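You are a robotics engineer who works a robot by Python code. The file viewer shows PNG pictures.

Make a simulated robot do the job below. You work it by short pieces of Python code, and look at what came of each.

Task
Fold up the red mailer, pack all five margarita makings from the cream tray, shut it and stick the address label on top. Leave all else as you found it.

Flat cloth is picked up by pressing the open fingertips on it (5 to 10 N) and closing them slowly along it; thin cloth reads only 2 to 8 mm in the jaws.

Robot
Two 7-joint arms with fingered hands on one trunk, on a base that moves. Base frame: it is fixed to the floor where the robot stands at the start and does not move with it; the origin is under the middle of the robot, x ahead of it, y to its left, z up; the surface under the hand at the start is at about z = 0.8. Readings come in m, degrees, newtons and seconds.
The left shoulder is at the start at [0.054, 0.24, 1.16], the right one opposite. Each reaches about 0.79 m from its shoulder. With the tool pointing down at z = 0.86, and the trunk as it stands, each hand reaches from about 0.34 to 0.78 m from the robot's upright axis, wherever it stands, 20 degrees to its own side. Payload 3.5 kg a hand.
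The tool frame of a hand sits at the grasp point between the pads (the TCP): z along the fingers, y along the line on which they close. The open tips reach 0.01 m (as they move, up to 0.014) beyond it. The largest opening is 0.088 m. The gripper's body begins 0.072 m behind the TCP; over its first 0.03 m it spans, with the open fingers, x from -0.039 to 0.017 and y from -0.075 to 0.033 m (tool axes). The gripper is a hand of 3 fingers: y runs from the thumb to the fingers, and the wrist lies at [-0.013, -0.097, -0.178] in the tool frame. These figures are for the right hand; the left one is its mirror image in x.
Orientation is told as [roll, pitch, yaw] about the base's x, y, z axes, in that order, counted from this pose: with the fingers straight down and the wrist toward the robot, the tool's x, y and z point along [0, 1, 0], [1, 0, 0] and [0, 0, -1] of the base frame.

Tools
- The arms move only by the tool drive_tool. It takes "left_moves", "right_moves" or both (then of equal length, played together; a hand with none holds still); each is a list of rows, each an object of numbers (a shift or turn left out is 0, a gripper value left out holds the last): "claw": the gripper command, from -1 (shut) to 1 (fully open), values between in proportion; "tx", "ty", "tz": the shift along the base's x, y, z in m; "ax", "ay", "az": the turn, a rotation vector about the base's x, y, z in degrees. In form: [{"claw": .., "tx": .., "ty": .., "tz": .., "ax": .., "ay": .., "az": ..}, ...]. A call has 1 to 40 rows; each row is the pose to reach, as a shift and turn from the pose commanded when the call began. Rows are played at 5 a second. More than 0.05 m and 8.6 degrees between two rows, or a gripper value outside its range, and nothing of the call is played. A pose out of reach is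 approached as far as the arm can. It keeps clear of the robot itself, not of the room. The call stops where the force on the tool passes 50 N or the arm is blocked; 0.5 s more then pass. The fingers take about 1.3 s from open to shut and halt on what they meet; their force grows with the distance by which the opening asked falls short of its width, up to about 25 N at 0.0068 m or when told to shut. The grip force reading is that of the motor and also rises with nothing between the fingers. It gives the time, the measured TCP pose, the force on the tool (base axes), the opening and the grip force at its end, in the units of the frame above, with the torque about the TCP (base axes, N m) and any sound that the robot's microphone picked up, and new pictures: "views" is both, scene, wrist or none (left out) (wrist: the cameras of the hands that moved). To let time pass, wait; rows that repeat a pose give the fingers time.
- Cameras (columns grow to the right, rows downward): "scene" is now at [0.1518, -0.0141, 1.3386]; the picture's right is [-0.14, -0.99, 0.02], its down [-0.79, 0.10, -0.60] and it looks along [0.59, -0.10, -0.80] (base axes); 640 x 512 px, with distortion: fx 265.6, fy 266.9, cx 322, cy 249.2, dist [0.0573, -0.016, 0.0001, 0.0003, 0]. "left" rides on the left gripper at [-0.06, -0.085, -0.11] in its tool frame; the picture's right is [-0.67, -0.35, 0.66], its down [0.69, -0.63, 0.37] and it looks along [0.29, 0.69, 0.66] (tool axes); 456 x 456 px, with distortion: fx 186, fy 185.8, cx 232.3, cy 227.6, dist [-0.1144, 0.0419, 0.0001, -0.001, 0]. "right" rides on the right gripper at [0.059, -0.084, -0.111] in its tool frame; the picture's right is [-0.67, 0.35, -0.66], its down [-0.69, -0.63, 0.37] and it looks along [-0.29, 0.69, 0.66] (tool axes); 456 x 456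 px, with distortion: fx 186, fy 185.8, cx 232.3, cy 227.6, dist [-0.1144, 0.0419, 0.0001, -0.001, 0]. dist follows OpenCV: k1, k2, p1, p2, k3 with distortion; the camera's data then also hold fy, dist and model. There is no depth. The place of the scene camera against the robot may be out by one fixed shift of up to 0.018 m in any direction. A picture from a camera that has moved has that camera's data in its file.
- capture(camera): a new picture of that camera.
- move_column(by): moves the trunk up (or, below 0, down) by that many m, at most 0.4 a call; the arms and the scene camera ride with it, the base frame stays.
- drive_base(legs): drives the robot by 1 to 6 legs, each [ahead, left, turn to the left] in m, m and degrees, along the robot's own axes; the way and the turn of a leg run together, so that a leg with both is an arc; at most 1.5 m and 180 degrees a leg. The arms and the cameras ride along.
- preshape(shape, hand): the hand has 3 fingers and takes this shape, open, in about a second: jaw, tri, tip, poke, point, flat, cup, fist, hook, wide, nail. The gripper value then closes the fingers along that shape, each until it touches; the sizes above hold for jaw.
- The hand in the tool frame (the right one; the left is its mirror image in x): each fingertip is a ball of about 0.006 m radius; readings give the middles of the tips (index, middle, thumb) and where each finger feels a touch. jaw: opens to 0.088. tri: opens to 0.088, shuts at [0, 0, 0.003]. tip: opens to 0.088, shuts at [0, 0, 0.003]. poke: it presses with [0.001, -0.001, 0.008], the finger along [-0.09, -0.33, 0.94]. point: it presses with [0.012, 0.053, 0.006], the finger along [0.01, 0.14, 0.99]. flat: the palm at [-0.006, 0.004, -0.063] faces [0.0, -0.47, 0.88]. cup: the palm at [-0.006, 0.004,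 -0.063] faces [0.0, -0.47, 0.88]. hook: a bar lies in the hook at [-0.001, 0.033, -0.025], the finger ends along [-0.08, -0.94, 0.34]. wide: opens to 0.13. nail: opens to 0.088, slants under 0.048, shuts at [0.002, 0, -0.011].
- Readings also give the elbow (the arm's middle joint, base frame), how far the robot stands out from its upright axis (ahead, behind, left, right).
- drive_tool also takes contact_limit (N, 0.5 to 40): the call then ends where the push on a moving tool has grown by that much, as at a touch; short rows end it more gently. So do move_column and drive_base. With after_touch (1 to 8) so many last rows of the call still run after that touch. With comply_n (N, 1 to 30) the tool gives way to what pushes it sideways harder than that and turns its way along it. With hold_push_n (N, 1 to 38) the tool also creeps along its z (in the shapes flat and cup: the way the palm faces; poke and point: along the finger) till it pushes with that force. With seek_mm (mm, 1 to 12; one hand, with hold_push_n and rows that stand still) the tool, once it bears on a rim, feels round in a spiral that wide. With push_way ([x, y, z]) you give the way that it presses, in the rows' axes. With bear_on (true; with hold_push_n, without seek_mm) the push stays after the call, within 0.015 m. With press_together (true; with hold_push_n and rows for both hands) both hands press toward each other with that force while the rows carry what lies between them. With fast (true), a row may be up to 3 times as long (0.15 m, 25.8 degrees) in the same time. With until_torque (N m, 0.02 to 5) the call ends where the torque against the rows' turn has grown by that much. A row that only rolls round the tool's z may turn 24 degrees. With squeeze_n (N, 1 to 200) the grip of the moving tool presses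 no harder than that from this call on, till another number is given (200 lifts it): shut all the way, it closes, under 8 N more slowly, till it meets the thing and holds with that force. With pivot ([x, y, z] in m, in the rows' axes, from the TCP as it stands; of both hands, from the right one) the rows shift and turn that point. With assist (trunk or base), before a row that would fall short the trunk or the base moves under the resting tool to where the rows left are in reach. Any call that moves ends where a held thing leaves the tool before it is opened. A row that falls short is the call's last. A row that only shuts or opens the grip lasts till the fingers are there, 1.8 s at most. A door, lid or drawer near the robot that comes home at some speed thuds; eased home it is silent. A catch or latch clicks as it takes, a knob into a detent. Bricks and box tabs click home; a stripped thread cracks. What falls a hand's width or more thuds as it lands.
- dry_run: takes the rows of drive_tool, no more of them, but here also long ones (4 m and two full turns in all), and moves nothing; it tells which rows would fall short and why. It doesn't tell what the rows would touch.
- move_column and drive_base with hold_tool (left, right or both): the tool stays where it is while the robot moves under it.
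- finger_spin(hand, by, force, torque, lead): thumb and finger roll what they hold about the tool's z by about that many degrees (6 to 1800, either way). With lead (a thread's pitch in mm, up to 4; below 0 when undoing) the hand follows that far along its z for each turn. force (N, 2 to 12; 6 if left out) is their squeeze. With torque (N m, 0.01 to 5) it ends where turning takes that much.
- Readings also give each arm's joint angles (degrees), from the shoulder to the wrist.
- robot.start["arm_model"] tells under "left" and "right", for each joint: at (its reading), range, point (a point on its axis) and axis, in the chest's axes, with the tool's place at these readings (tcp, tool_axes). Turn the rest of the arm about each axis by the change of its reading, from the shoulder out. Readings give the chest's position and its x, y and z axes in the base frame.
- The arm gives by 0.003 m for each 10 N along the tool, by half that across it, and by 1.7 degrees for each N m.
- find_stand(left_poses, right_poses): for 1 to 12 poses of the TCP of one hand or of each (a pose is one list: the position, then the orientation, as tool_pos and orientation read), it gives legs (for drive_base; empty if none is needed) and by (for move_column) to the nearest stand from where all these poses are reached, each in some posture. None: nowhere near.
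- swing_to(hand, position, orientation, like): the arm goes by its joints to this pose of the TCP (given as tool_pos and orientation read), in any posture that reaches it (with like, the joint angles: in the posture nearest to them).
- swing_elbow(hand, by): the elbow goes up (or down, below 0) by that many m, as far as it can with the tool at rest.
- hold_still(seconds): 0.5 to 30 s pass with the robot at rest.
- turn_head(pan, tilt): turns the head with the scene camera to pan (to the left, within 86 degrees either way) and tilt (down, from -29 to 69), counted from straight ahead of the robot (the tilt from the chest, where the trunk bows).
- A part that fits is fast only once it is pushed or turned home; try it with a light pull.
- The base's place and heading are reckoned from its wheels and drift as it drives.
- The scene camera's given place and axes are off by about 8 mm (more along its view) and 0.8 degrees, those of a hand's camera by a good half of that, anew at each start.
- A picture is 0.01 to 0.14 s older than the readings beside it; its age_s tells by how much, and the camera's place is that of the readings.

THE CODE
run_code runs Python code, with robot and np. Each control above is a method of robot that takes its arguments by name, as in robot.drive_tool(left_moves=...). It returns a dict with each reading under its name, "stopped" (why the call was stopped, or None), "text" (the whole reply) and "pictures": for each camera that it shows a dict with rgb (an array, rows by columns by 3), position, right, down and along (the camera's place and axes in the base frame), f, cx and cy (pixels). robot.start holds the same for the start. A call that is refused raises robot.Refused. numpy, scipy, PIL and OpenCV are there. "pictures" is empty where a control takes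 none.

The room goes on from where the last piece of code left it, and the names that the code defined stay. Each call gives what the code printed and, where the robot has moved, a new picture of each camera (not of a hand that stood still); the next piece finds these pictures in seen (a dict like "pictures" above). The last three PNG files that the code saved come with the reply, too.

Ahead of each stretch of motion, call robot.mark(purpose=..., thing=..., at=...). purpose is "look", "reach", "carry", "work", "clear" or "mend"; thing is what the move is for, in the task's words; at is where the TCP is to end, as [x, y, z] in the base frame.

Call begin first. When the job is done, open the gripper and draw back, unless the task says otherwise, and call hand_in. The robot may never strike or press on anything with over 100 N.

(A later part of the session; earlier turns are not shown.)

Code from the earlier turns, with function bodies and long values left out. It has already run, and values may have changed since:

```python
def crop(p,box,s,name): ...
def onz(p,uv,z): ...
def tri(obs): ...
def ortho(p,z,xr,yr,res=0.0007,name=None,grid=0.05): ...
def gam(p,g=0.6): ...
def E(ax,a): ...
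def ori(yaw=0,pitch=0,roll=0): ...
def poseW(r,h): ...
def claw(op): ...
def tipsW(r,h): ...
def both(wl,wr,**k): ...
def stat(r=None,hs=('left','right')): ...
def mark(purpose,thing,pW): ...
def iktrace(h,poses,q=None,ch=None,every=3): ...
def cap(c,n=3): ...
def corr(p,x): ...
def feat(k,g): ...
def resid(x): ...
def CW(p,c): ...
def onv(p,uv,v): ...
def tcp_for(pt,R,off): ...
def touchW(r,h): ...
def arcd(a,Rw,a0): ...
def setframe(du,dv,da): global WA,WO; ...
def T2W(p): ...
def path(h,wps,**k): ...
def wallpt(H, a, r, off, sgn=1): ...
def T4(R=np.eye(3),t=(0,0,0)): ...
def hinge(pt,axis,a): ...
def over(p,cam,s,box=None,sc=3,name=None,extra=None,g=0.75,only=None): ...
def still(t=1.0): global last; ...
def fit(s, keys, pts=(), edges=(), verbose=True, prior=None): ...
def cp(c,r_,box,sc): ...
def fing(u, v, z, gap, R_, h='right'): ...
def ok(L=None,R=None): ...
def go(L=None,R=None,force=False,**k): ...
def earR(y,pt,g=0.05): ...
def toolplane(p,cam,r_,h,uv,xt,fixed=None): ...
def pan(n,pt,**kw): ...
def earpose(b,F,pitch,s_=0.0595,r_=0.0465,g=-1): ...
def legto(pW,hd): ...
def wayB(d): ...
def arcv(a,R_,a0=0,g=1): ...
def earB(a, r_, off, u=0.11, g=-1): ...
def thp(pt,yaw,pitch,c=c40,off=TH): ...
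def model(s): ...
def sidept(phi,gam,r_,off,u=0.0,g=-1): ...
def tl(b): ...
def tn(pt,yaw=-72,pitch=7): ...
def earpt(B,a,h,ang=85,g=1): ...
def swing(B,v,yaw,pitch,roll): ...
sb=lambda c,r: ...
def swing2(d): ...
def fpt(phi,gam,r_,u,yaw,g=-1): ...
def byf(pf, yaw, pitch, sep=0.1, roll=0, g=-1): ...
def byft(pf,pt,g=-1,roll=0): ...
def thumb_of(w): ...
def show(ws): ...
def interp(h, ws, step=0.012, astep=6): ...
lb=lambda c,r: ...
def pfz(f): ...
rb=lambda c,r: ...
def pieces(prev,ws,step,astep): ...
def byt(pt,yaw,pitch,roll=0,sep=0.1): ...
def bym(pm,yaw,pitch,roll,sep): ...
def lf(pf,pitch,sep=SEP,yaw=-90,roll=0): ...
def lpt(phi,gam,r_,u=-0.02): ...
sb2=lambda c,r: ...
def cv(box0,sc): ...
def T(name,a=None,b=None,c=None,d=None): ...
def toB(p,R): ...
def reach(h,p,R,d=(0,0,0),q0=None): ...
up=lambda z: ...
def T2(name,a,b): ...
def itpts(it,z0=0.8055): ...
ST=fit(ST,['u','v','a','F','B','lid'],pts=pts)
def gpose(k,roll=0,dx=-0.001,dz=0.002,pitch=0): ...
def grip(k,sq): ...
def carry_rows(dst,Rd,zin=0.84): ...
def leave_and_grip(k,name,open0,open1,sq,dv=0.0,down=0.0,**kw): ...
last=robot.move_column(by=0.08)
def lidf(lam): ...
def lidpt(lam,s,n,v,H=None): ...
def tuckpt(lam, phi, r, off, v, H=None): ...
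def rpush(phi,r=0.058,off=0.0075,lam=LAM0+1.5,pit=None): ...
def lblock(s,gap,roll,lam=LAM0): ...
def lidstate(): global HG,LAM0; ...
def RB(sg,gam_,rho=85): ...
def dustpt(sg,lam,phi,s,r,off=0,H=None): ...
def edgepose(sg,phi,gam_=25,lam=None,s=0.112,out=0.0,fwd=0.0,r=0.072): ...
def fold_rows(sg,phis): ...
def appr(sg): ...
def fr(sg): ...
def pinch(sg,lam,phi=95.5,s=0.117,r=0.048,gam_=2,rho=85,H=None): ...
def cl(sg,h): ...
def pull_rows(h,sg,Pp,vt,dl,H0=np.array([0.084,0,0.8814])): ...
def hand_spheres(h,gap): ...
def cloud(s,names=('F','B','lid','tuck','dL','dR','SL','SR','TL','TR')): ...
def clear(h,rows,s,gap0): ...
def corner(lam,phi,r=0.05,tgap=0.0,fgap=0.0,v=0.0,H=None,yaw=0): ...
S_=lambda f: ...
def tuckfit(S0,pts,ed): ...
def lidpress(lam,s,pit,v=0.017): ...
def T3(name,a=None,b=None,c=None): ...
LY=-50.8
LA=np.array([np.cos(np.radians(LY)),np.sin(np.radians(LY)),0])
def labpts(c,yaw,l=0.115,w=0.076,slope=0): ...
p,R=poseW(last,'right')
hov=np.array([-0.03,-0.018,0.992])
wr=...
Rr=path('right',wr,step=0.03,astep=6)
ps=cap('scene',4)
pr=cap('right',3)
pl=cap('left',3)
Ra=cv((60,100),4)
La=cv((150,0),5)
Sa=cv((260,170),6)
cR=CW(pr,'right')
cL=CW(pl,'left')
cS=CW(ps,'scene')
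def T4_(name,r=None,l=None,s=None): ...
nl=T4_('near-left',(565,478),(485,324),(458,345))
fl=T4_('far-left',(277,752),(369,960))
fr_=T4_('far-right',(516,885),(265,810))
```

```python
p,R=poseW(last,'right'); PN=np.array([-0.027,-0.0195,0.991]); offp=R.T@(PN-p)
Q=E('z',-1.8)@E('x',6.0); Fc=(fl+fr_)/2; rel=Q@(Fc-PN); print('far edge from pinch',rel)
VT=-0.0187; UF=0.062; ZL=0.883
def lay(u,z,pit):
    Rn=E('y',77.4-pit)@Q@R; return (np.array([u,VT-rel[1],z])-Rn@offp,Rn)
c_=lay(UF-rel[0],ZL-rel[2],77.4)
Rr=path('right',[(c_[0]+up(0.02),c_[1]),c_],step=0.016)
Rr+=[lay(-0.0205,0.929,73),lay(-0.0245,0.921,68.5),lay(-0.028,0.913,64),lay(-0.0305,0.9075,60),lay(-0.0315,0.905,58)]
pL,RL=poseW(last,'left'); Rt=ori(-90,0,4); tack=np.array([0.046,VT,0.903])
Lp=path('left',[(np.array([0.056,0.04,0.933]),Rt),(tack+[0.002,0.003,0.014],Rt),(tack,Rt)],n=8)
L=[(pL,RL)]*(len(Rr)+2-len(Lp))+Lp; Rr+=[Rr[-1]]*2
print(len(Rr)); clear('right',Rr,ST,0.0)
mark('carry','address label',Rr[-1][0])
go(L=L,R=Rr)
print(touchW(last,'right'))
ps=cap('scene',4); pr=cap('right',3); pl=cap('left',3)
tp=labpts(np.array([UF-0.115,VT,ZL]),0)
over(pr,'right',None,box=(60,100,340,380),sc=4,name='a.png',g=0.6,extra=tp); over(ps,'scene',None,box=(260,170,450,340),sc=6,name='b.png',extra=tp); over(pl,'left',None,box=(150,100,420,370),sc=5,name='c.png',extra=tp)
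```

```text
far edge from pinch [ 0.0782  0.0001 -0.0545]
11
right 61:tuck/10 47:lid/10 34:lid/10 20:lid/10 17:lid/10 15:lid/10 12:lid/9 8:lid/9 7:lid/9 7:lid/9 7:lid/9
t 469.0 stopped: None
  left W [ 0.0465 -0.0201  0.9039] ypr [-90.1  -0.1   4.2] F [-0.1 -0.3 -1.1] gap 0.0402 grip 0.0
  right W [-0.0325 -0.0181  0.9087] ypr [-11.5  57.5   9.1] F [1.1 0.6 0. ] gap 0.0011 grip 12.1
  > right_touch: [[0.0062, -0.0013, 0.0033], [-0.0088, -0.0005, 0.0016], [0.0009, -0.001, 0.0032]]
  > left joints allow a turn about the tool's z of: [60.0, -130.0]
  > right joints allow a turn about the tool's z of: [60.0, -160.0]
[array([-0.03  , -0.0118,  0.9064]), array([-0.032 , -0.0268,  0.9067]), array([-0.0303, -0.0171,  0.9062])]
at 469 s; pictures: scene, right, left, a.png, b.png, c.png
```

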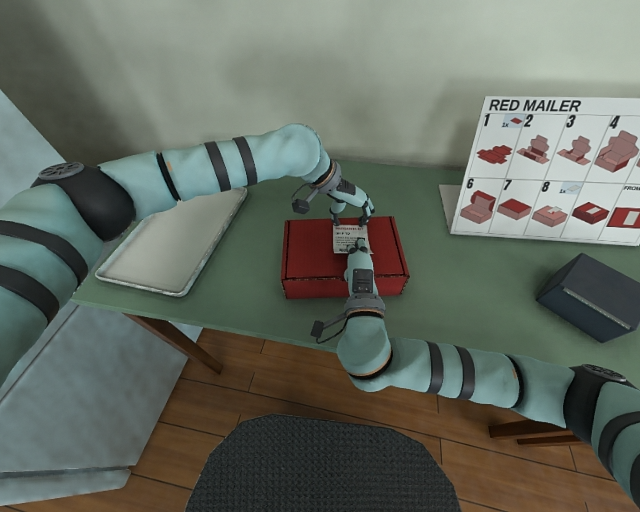

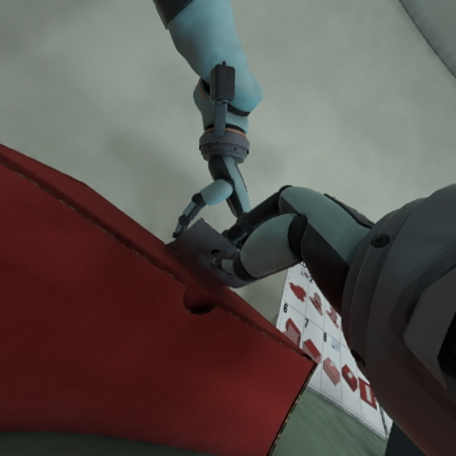

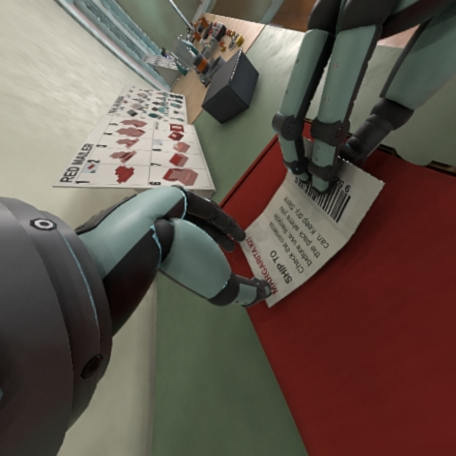

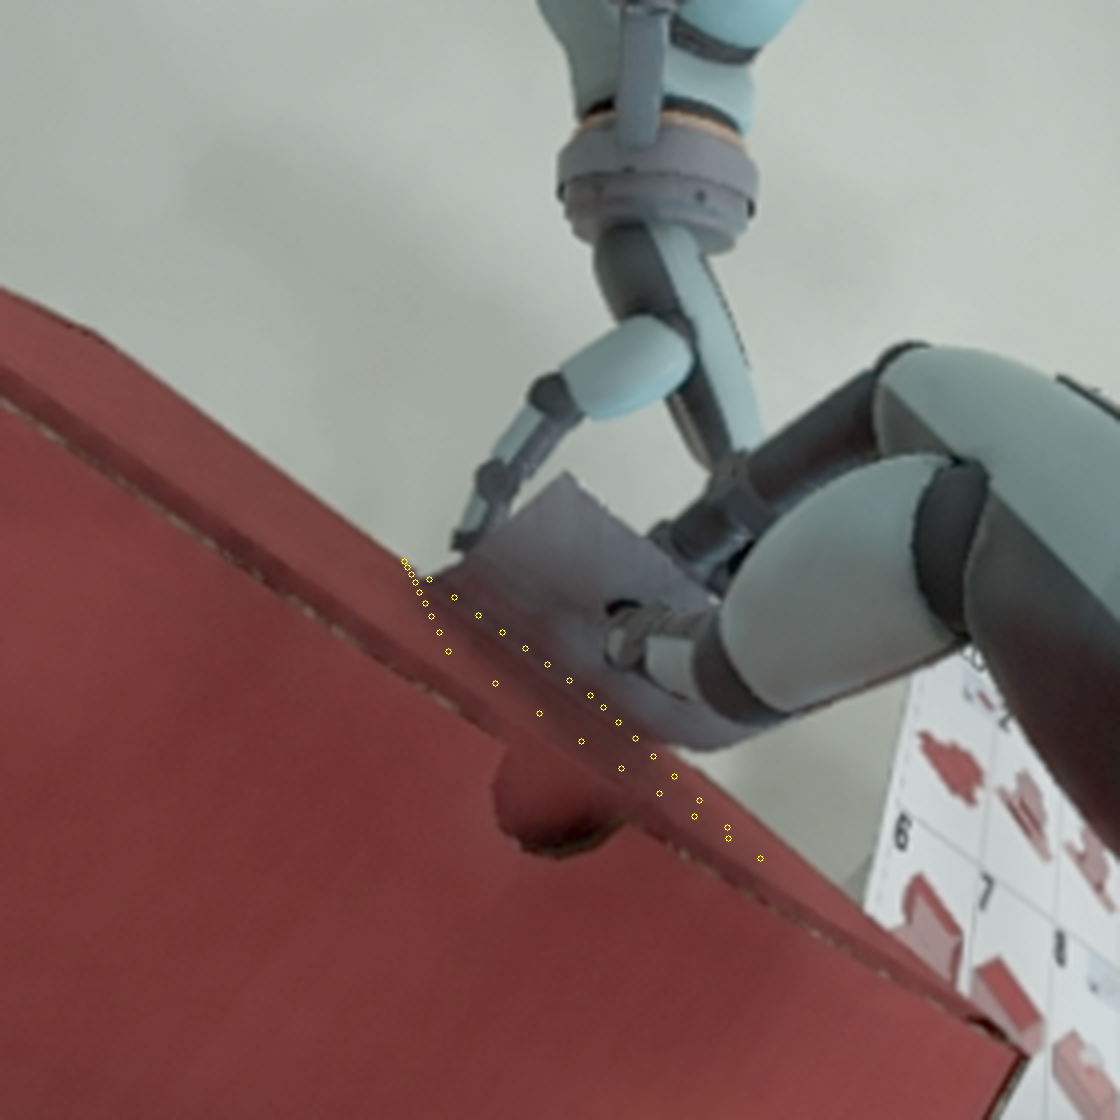

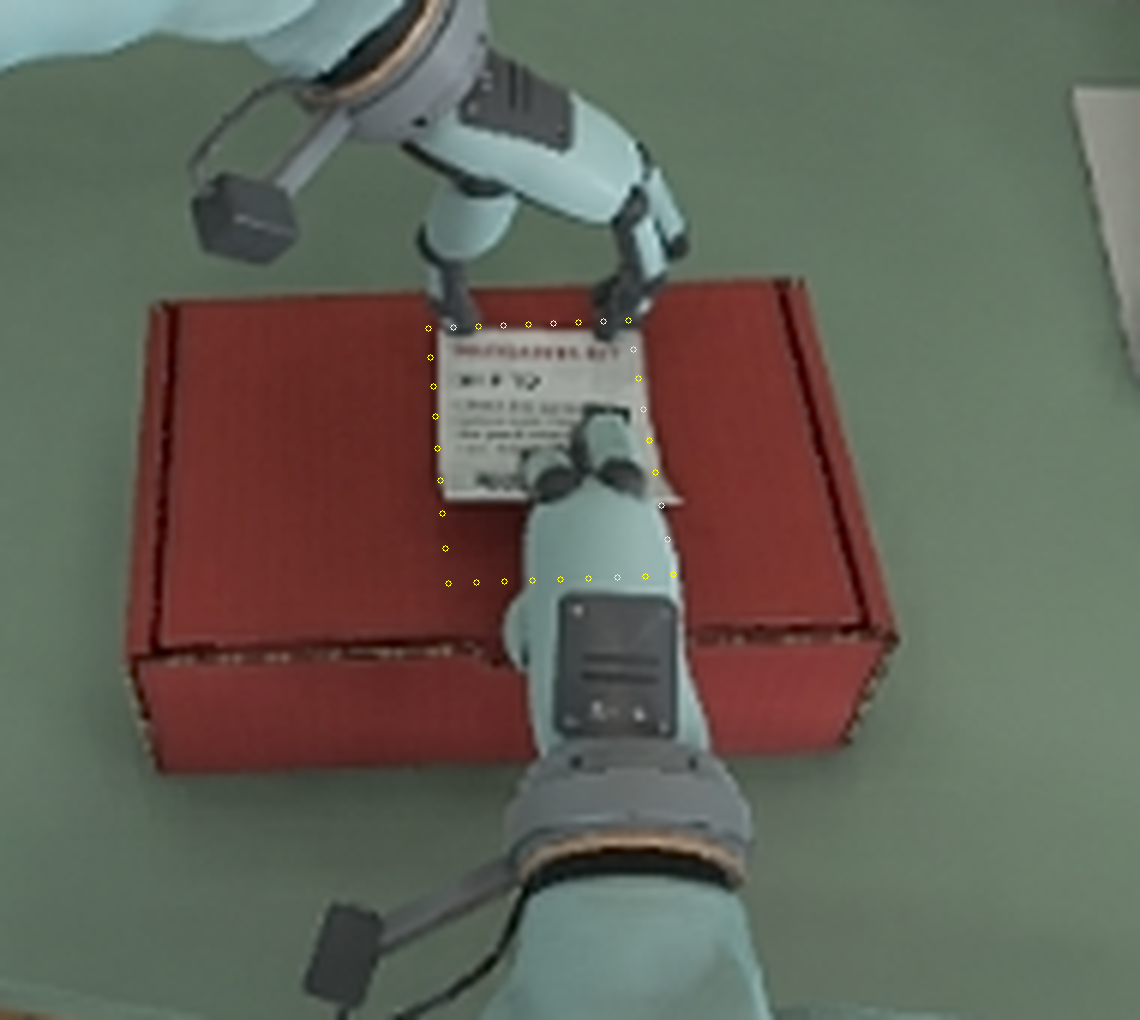

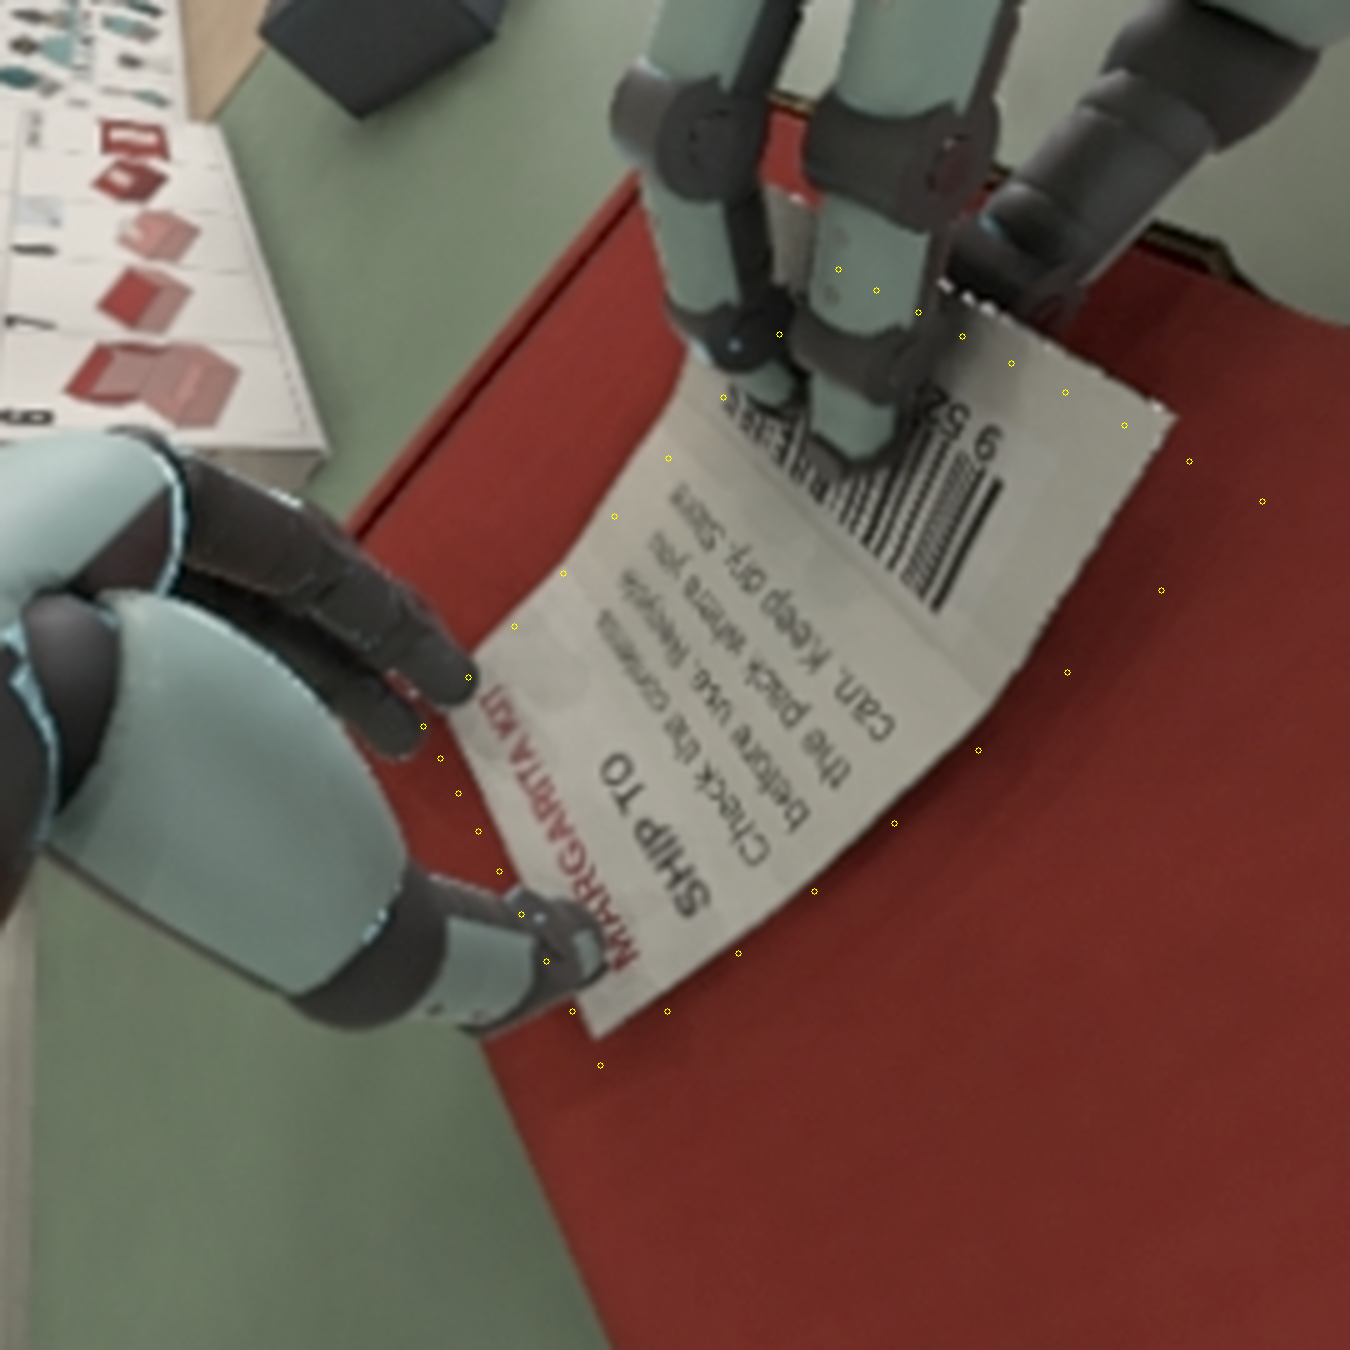

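```python
pL,RL=poseW(last,'left'); t=np.array([0.042,-0.0215,0.897])
mark('work','address label',t-up(0.006))
L=[((pL+t)/2,RL),(t,RL)]+[(t,RL)]*5
go(L=L,hold_push_n=9,push_way=wayB([0,0,-1]),bear_on=True)
print(touchW(last,'left')); stat(hs=('right',))
```

```text
t 470.8 stopped: None
  left W [ 0.0426 -0.0203  0.8921] ypr [-90.    0.3   4.4] F [1.3 0.6 8.9] gap 0.0398 grip 0.1
  > left_mean force: [0.1, 1.01, 8.4]
  > left_still pressing with: 9
  > left_touch: [[-0.008, 0.0274, 0.0102], -, [-0.0029, -0.0298, 0.0099]]
  > right_mean force: [1.03, 0.23, -0.48]
  > right_touch: [[0.0068, -0.0021, 0.0021], [-0.0095, 0.0002, 0.0014], [0.0008, -0.0026, 0.0024]]
  > left joints allow a turn about the tool's z of: [60.0, -130.0]
[array([ 0.0354, -0.0477,  0.8815]), None, array([0.0405, 0.0095, 0.8819])]
t 470.8 stopped: None
  right W [-0.034  -0.018   0.9076] ypr [-11.5  57.5   9. ] F [0.3 0.1 0.1] gap 0.0 grip 11.9
  > left_mean force: [0.1, 1.01, 8.4]
  > left_still pressing with: 9
  > left_touch: [[-0.008, 0.0274, 0.0102], -, [-0.0029, -0.0298, 0.0099]]
  > right_mean force: [1.03, 0.23, -0.48]
  > right_touch: [[0.0068, -0.0021, 0.0021], [-0.0095, 0.0002, 0.0014], [0.0008, -0.0026, 0.0024]]
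  > left joints allow a turn about the tool's z of: [60.0, -130.0]
at 471 s; pictures: scene, left
```

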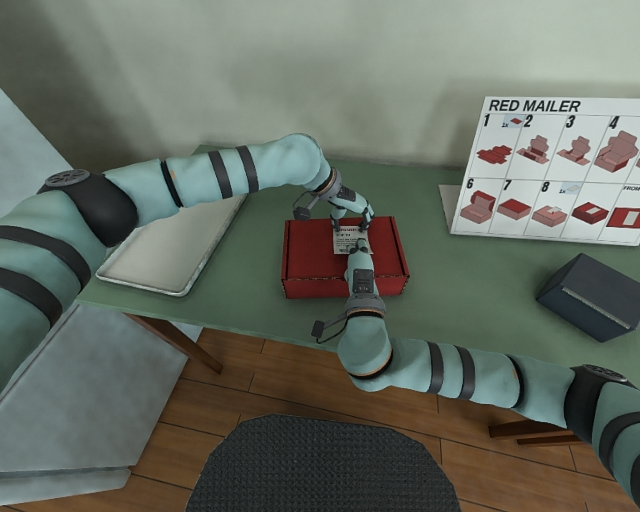

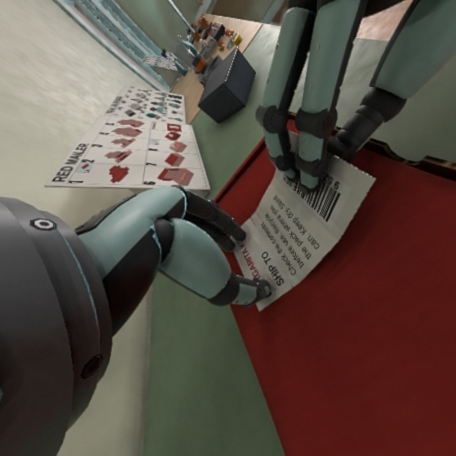

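```python
p,R=poseW(last,'right')
Rr=[(p+[-0.001,0,0.002],R,claw(0.012)),(p+[-0.005,0,0.003],R,claw(0.012)),(p+[-0.015,0,0.003],R,claw(0.012)),(p+[-0.03,0,0.004],R,claw(0.012)),(p+[-0.045,-0.004,0.008],R,claw(0.012))]
tR=np.array([-0.06,-0.24,0.945])
Rr+=path('right',[(np.array([-0.085,-0.06,0.93]),ori(0,57,3),claw(0.03)),(np.array([-0.07,-0.17,0.94]),ori(8,56),claw(0.05)),(tR,ori(15,55),claw(0.07))],start=Rr[-1][:2],step=0.032)
clear('right',Rr,ST,0.0)
mark('clear','address label',tR)
go(R=Rr,squeeze_n=200)
ps=cap('scene',4); pl=cap('left',3)
over(ps,'scene',None,box=(260,170,450,340),sc=6,name='b.png',extra=tp); over(pl,'left',None,box=(150,100,420,370),sc=4,name='c.png',extra=tp)
```

```text
right 7:lid/9 8:lid/9 9:lid/9 10:lid/2 17:F/2 21:F/2 24:F/2 25:F/2 27:SR/2 47:SR/2 75:SR/2 101:SR/2 115:SR/2
t 473.9 stopped: None
  right W [-0.061  -0.2398  0.9463] ypr [15. 55.  0.] F [-0.8  0.6  0.7] gap 0.0721 grip 0.0
  > left_still pressing with: 9
  > left_touch: [[-0.0074, 0.0267, 0.0085], -, [-0.0041, -0.0301, 0.0097]]
  > right_touch: [-, -, [0.0001, -0.039, 0.004]]
  > right joints allow a turn about the tool's z of: [140.0, -120.0]
at 475 s; pictures: scene, right, b.png, c.png
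```

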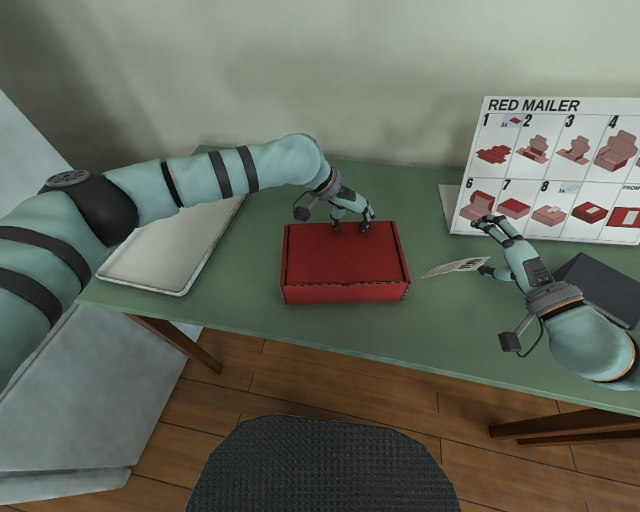

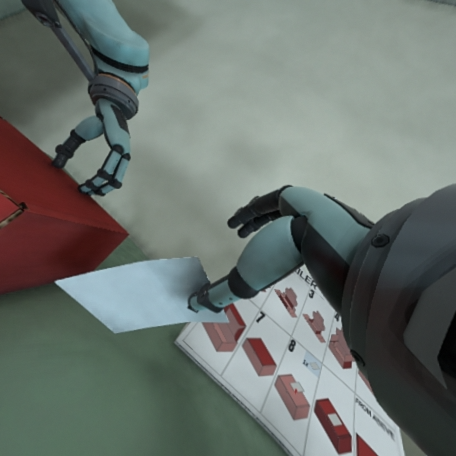

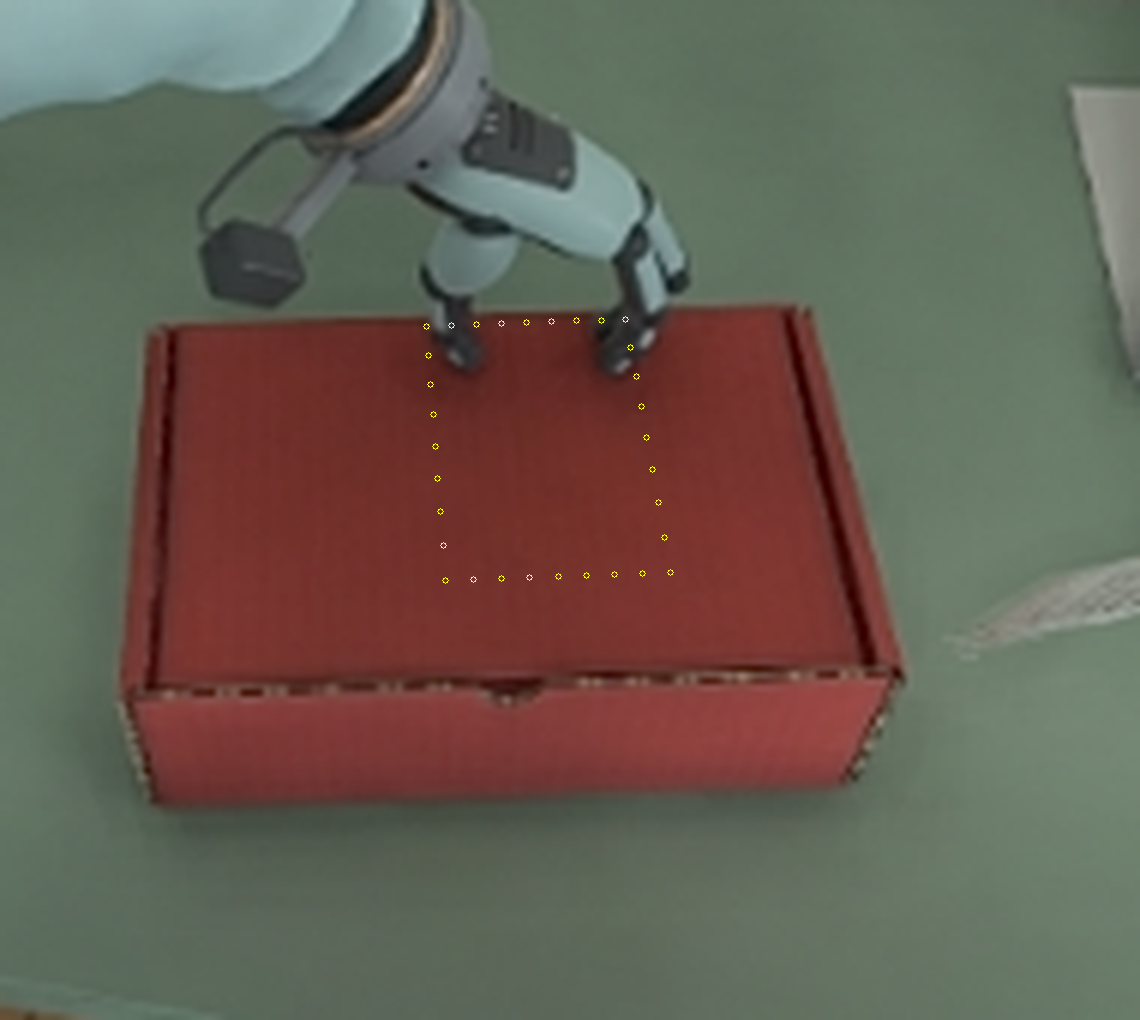

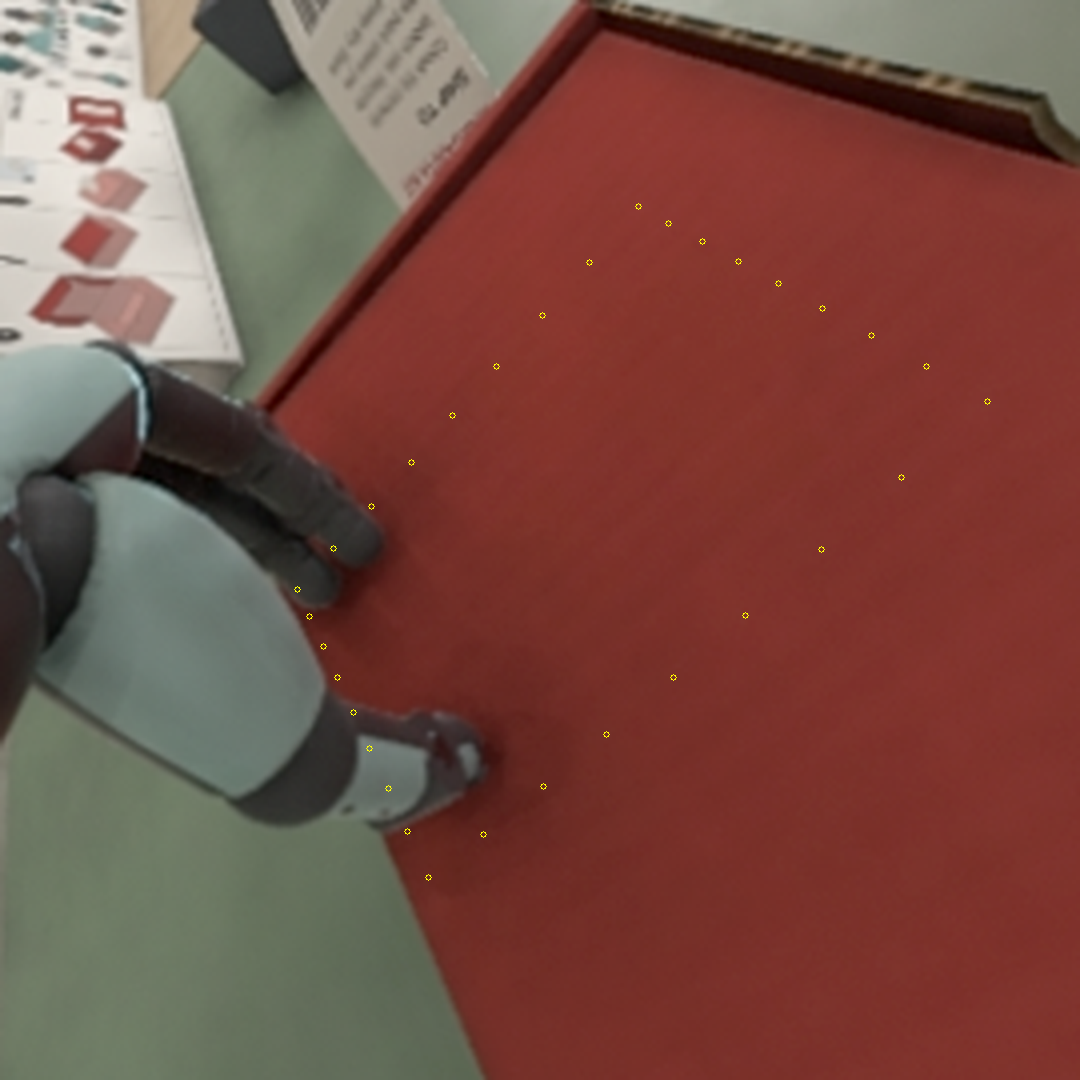

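```python
pr=cap('right',5); ps=cap('scene',5); pl=cap('left',4)
crop(gam(pr,0.7),(160,250,260,345),13,'a.png'); crop(gam(ps,0.8),(410,205,540,315),10,'b.png'); crop(gam(pl,0.7),(160,20,310,170),8,'c.png')
stat(); print(last['right_fingertips'],last['right_touch'],last['right_wrist_torque'],tipsW(last,'right').round(4))
```

```text
t 473.9 stopped: None
  left W [ 0.0427 -0.0223  0.891 ] ypr [-90.1  -0.    4.3] F [ 0.2 -0.4  8.9] gap 0.0405 grip 0.2
  right W [-0.061  -0.2398  0.9463] ypr [15. 55.  0.] F [-0.8  0.6  0.7] gap 0.0721 grip 0.0
  > left_still pressing with: 9
  > left_touch: [[-0.0074, 0.0267, 0.0085], -, [-0.0041, -0.0301, 0.0097]]
  > right_touch: [-, -, [0.0001, -0.039, 0.004]]
  > right joints allow a turn about the tool's z of: [140.0, -120.0]
[[0.0062, 0.0398, 0.0031], [-0.0087, 0.0409, 0.0028], [-0.0001, -0.0461, 0.0026]] [None, None, [0.0001, -0.039, 0.004]] [0.03, 0.02, 0.0] [[-0.0381 -0.2272  0.9771]
 [-0.0339 -0.2415  0.9782]
 [-0.0845 -0.2462  0.907 ]]
at 475 s; pictures: a.png, b.png, c.png
```

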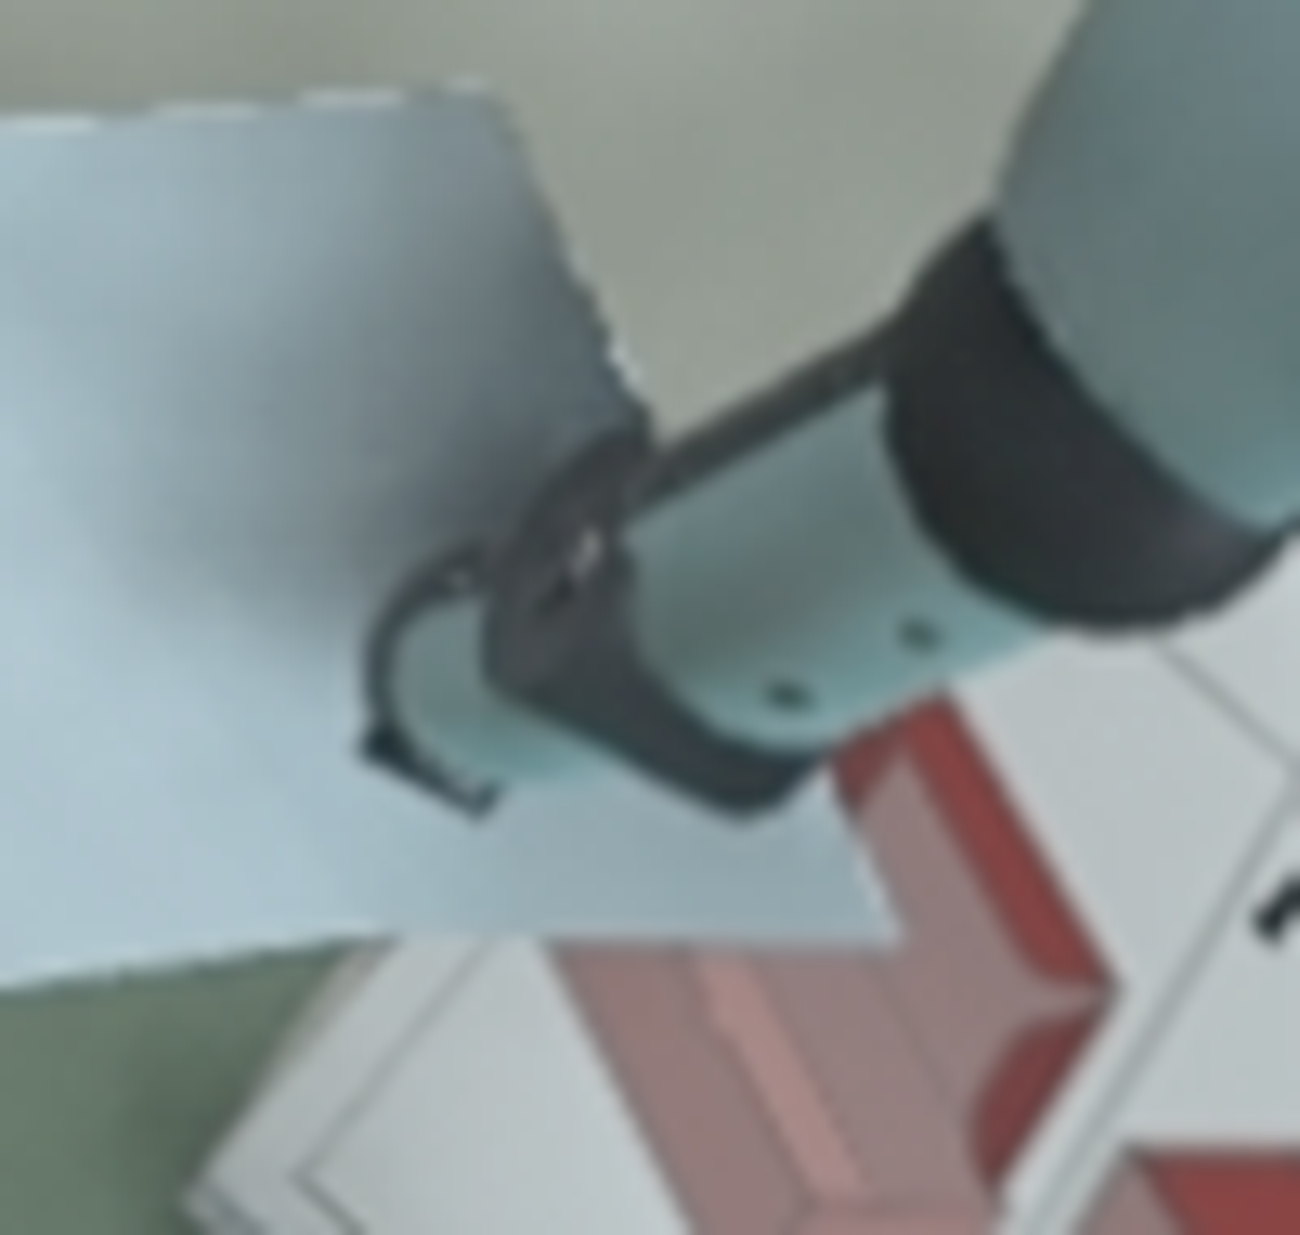

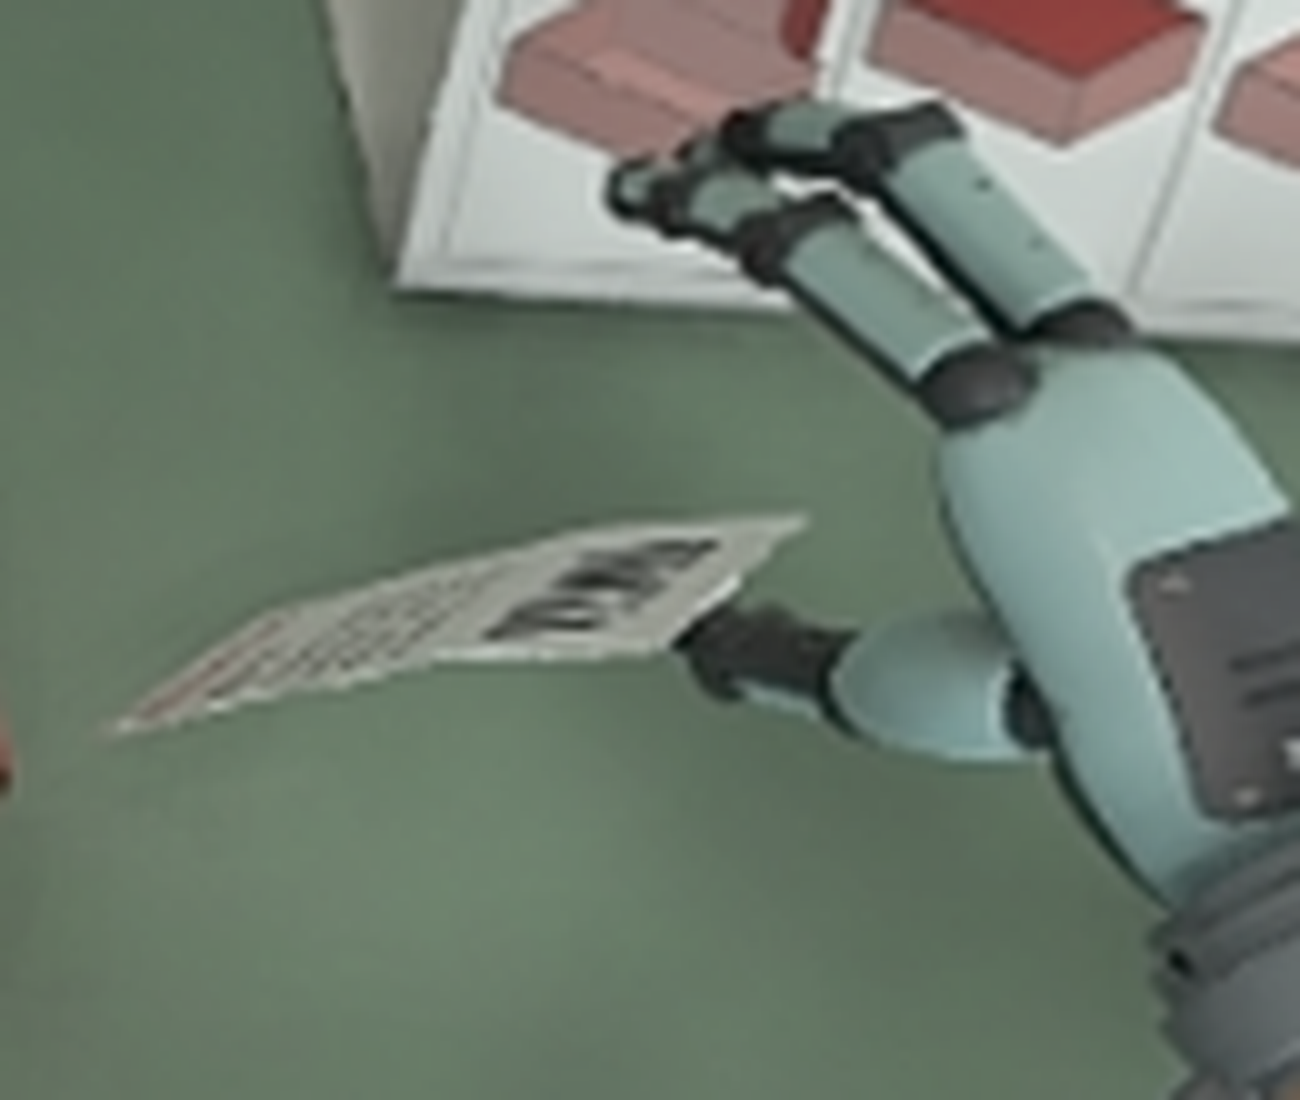

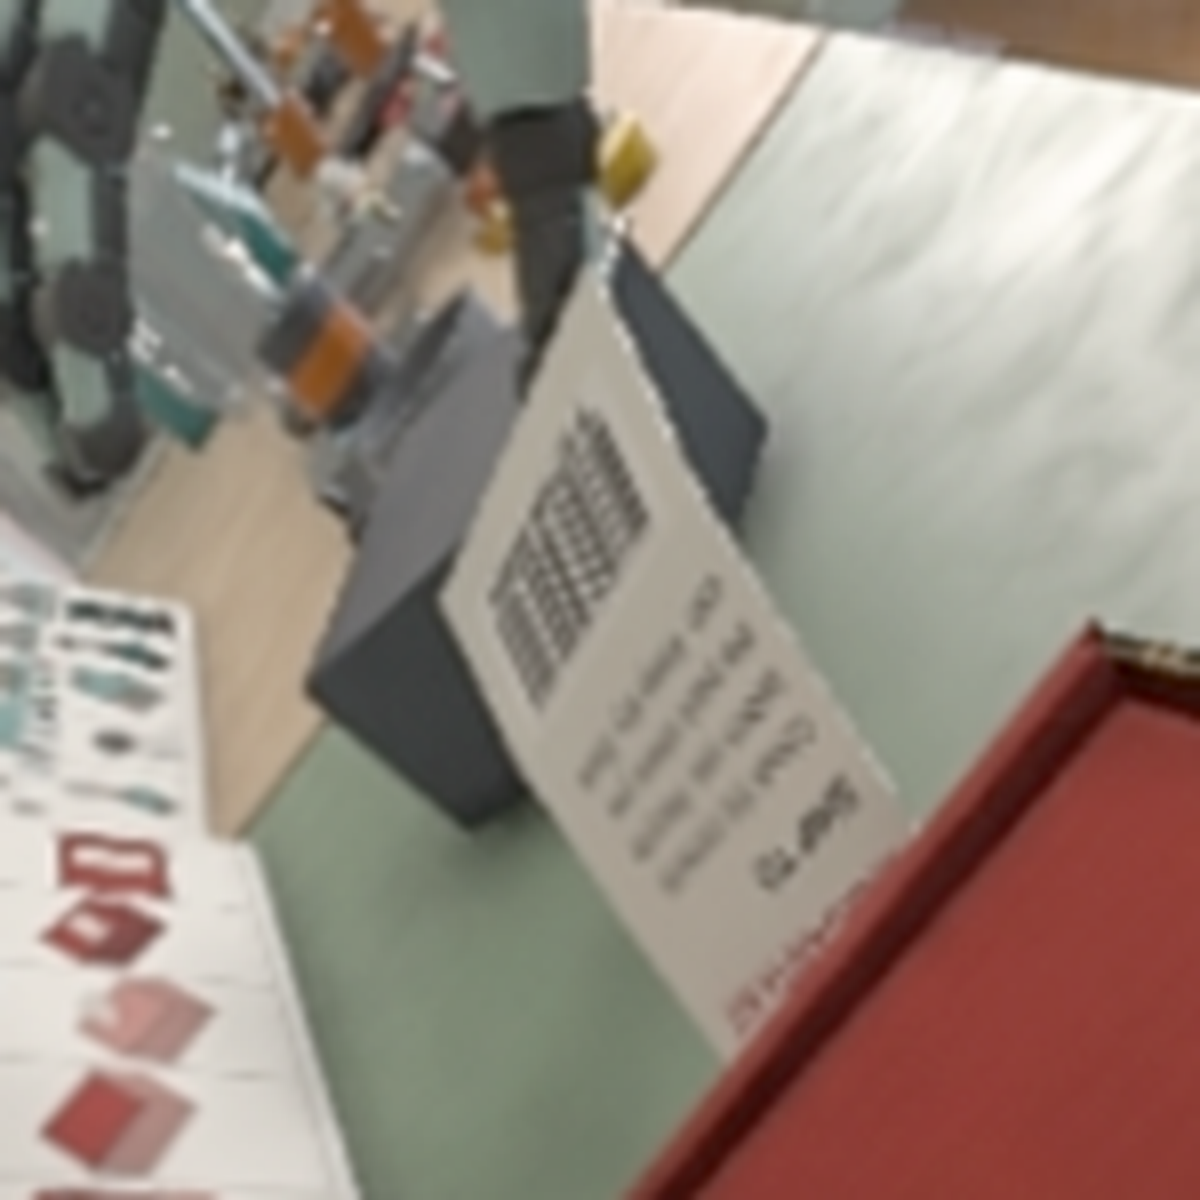

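```python
import inspect
pr=cap('right',3); ps=cap('scene',3); pl=cap('left',3)
stat()
print(ST)
```

```text
t 473.9 stopped: None
  left W [ 0.0427 -0.0223  0.891 ] ypr [-90.1  -0.    4.3] F [ 0.2 -0.4  8.9] gap 0.0405 grip 0.2
  right W [-0.061  -0.2398  0.9463] ypr [15. 55.  0.] F [-0.8  0.6  0.7] gap 0.0721 grip 0.0
  > left_still pressing with: 9
  > left_touch: [[-0.0074, 0.0267, 0.0085], -, [-0.0041, -0.0301, 0.0097]]
  > right_touch: [-, -, [0.0001, -0.039, 0.004]]
  > right joints allow a turn about the tool's z of: [140.0, -120.0]
{'u': 0.0, 'v': -0.0008, 'a': 0.0559, 'F': 90, 'B': 88.0771, 'lid': 91.5, 'tuck': 90, 'dL': 92, 'dR': 92, 'FL': 90, 'FR': 90, 'BL': 90, 'BR': 90, 'SL': 90, 'SR': 90, 'TL': 90, 'TR': 90, 'IL': 90, 'IR': 90}
at 475 s; pictures: none, as the robot has not moved
```

```python
from PIL import Image
print(type(pr), pr.keys() if hasattr(pr,'keys') else '')
crop(gam(pr,0.7),(0,0,456,456),2,'r.png')
crop(gam(ps,0.7),(160,120,480,400),3,'s.png')
crop(gam(pl,0.7),(0,0,456,456),2,'l.png')
import linecache
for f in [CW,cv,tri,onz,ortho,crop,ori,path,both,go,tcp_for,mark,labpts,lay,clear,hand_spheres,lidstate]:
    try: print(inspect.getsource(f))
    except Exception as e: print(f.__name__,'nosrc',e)
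```

```text
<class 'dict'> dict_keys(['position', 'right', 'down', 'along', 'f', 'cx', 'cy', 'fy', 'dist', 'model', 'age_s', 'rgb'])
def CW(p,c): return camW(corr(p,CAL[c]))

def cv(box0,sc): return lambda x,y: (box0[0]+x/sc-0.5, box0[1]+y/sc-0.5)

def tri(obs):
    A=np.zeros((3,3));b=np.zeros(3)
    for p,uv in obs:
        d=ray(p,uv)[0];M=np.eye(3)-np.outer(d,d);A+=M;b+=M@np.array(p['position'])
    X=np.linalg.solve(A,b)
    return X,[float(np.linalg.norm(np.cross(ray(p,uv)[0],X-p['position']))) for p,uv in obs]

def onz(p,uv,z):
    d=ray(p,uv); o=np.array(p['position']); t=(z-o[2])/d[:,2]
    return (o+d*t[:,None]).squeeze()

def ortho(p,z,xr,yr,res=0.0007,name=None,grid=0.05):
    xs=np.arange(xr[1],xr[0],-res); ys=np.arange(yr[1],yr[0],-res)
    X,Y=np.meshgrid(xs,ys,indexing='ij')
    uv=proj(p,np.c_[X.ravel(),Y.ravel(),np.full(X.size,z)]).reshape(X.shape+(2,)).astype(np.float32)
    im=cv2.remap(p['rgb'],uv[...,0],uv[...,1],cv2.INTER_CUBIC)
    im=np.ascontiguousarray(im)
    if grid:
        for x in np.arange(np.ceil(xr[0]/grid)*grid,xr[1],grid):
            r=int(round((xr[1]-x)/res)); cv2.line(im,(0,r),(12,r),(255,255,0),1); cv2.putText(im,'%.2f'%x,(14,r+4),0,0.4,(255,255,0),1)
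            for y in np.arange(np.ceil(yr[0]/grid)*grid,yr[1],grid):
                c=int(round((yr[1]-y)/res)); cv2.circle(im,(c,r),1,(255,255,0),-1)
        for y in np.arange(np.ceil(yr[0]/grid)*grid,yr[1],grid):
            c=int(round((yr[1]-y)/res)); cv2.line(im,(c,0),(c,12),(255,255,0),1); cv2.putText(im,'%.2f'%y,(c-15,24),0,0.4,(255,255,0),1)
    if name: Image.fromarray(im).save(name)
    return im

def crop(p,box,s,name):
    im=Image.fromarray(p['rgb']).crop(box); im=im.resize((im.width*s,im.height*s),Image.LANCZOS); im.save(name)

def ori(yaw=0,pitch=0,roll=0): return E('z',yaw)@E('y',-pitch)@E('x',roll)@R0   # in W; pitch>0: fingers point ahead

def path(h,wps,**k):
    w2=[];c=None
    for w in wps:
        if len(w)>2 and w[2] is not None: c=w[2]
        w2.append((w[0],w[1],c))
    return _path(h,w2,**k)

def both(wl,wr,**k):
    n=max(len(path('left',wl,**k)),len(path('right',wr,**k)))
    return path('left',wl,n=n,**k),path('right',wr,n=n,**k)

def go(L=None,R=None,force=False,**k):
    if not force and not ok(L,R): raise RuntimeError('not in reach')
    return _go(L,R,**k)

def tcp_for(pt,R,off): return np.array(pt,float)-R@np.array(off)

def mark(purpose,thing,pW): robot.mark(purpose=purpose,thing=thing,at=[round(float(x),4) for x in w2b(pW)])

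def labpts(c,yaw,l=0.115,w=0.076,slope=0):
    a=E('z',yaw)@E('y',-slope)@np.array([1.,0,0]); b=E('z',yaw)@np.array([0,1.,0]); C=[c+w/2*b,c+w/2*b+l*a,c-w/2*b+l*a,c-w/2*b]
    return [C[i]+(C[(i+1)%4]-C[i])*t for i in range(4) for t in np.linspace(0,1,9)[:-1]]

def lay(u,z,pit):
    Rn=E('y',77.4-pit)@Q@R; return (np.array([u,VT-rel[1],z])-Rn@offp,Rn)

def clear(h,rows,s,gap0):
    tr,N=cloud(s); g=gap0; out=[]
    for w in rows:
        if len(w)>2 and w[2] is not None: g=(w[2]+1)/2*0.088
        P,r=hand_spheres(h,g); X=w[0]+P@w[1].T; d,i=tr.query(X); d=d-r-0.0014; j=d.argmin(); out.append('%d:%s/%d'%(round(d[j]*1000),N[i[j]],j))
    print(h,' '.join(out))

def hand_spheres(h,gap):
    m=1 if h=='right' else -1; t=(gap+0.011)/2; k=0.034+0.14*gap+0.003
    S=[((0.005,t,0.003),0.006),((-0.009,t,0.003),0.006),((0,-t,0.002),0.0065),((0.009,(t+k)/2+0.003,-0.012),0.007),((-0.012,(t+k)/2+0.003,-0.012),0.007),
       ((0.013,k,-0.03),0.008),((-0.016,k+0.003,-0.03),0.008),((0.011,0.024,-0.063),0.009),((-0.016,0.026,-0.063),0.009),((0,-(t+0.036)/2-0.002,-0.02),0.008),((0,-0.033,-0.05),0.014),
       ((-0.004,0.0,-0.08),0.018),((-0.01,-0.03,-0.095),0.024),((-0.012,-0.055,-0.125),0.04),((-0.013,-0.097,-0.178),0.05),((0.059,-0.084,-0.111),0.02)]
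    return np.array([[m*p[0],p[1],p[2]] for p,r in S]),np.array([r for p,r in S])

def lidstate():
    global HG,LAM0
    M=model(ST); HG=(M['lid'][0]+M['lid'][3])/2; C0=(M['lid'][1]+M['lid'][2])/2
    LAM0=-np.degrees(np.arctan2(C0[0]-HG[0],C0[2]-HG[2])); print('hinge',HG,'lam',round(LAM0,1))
at 475 s; pictures: r.png, s.png, l.png
```

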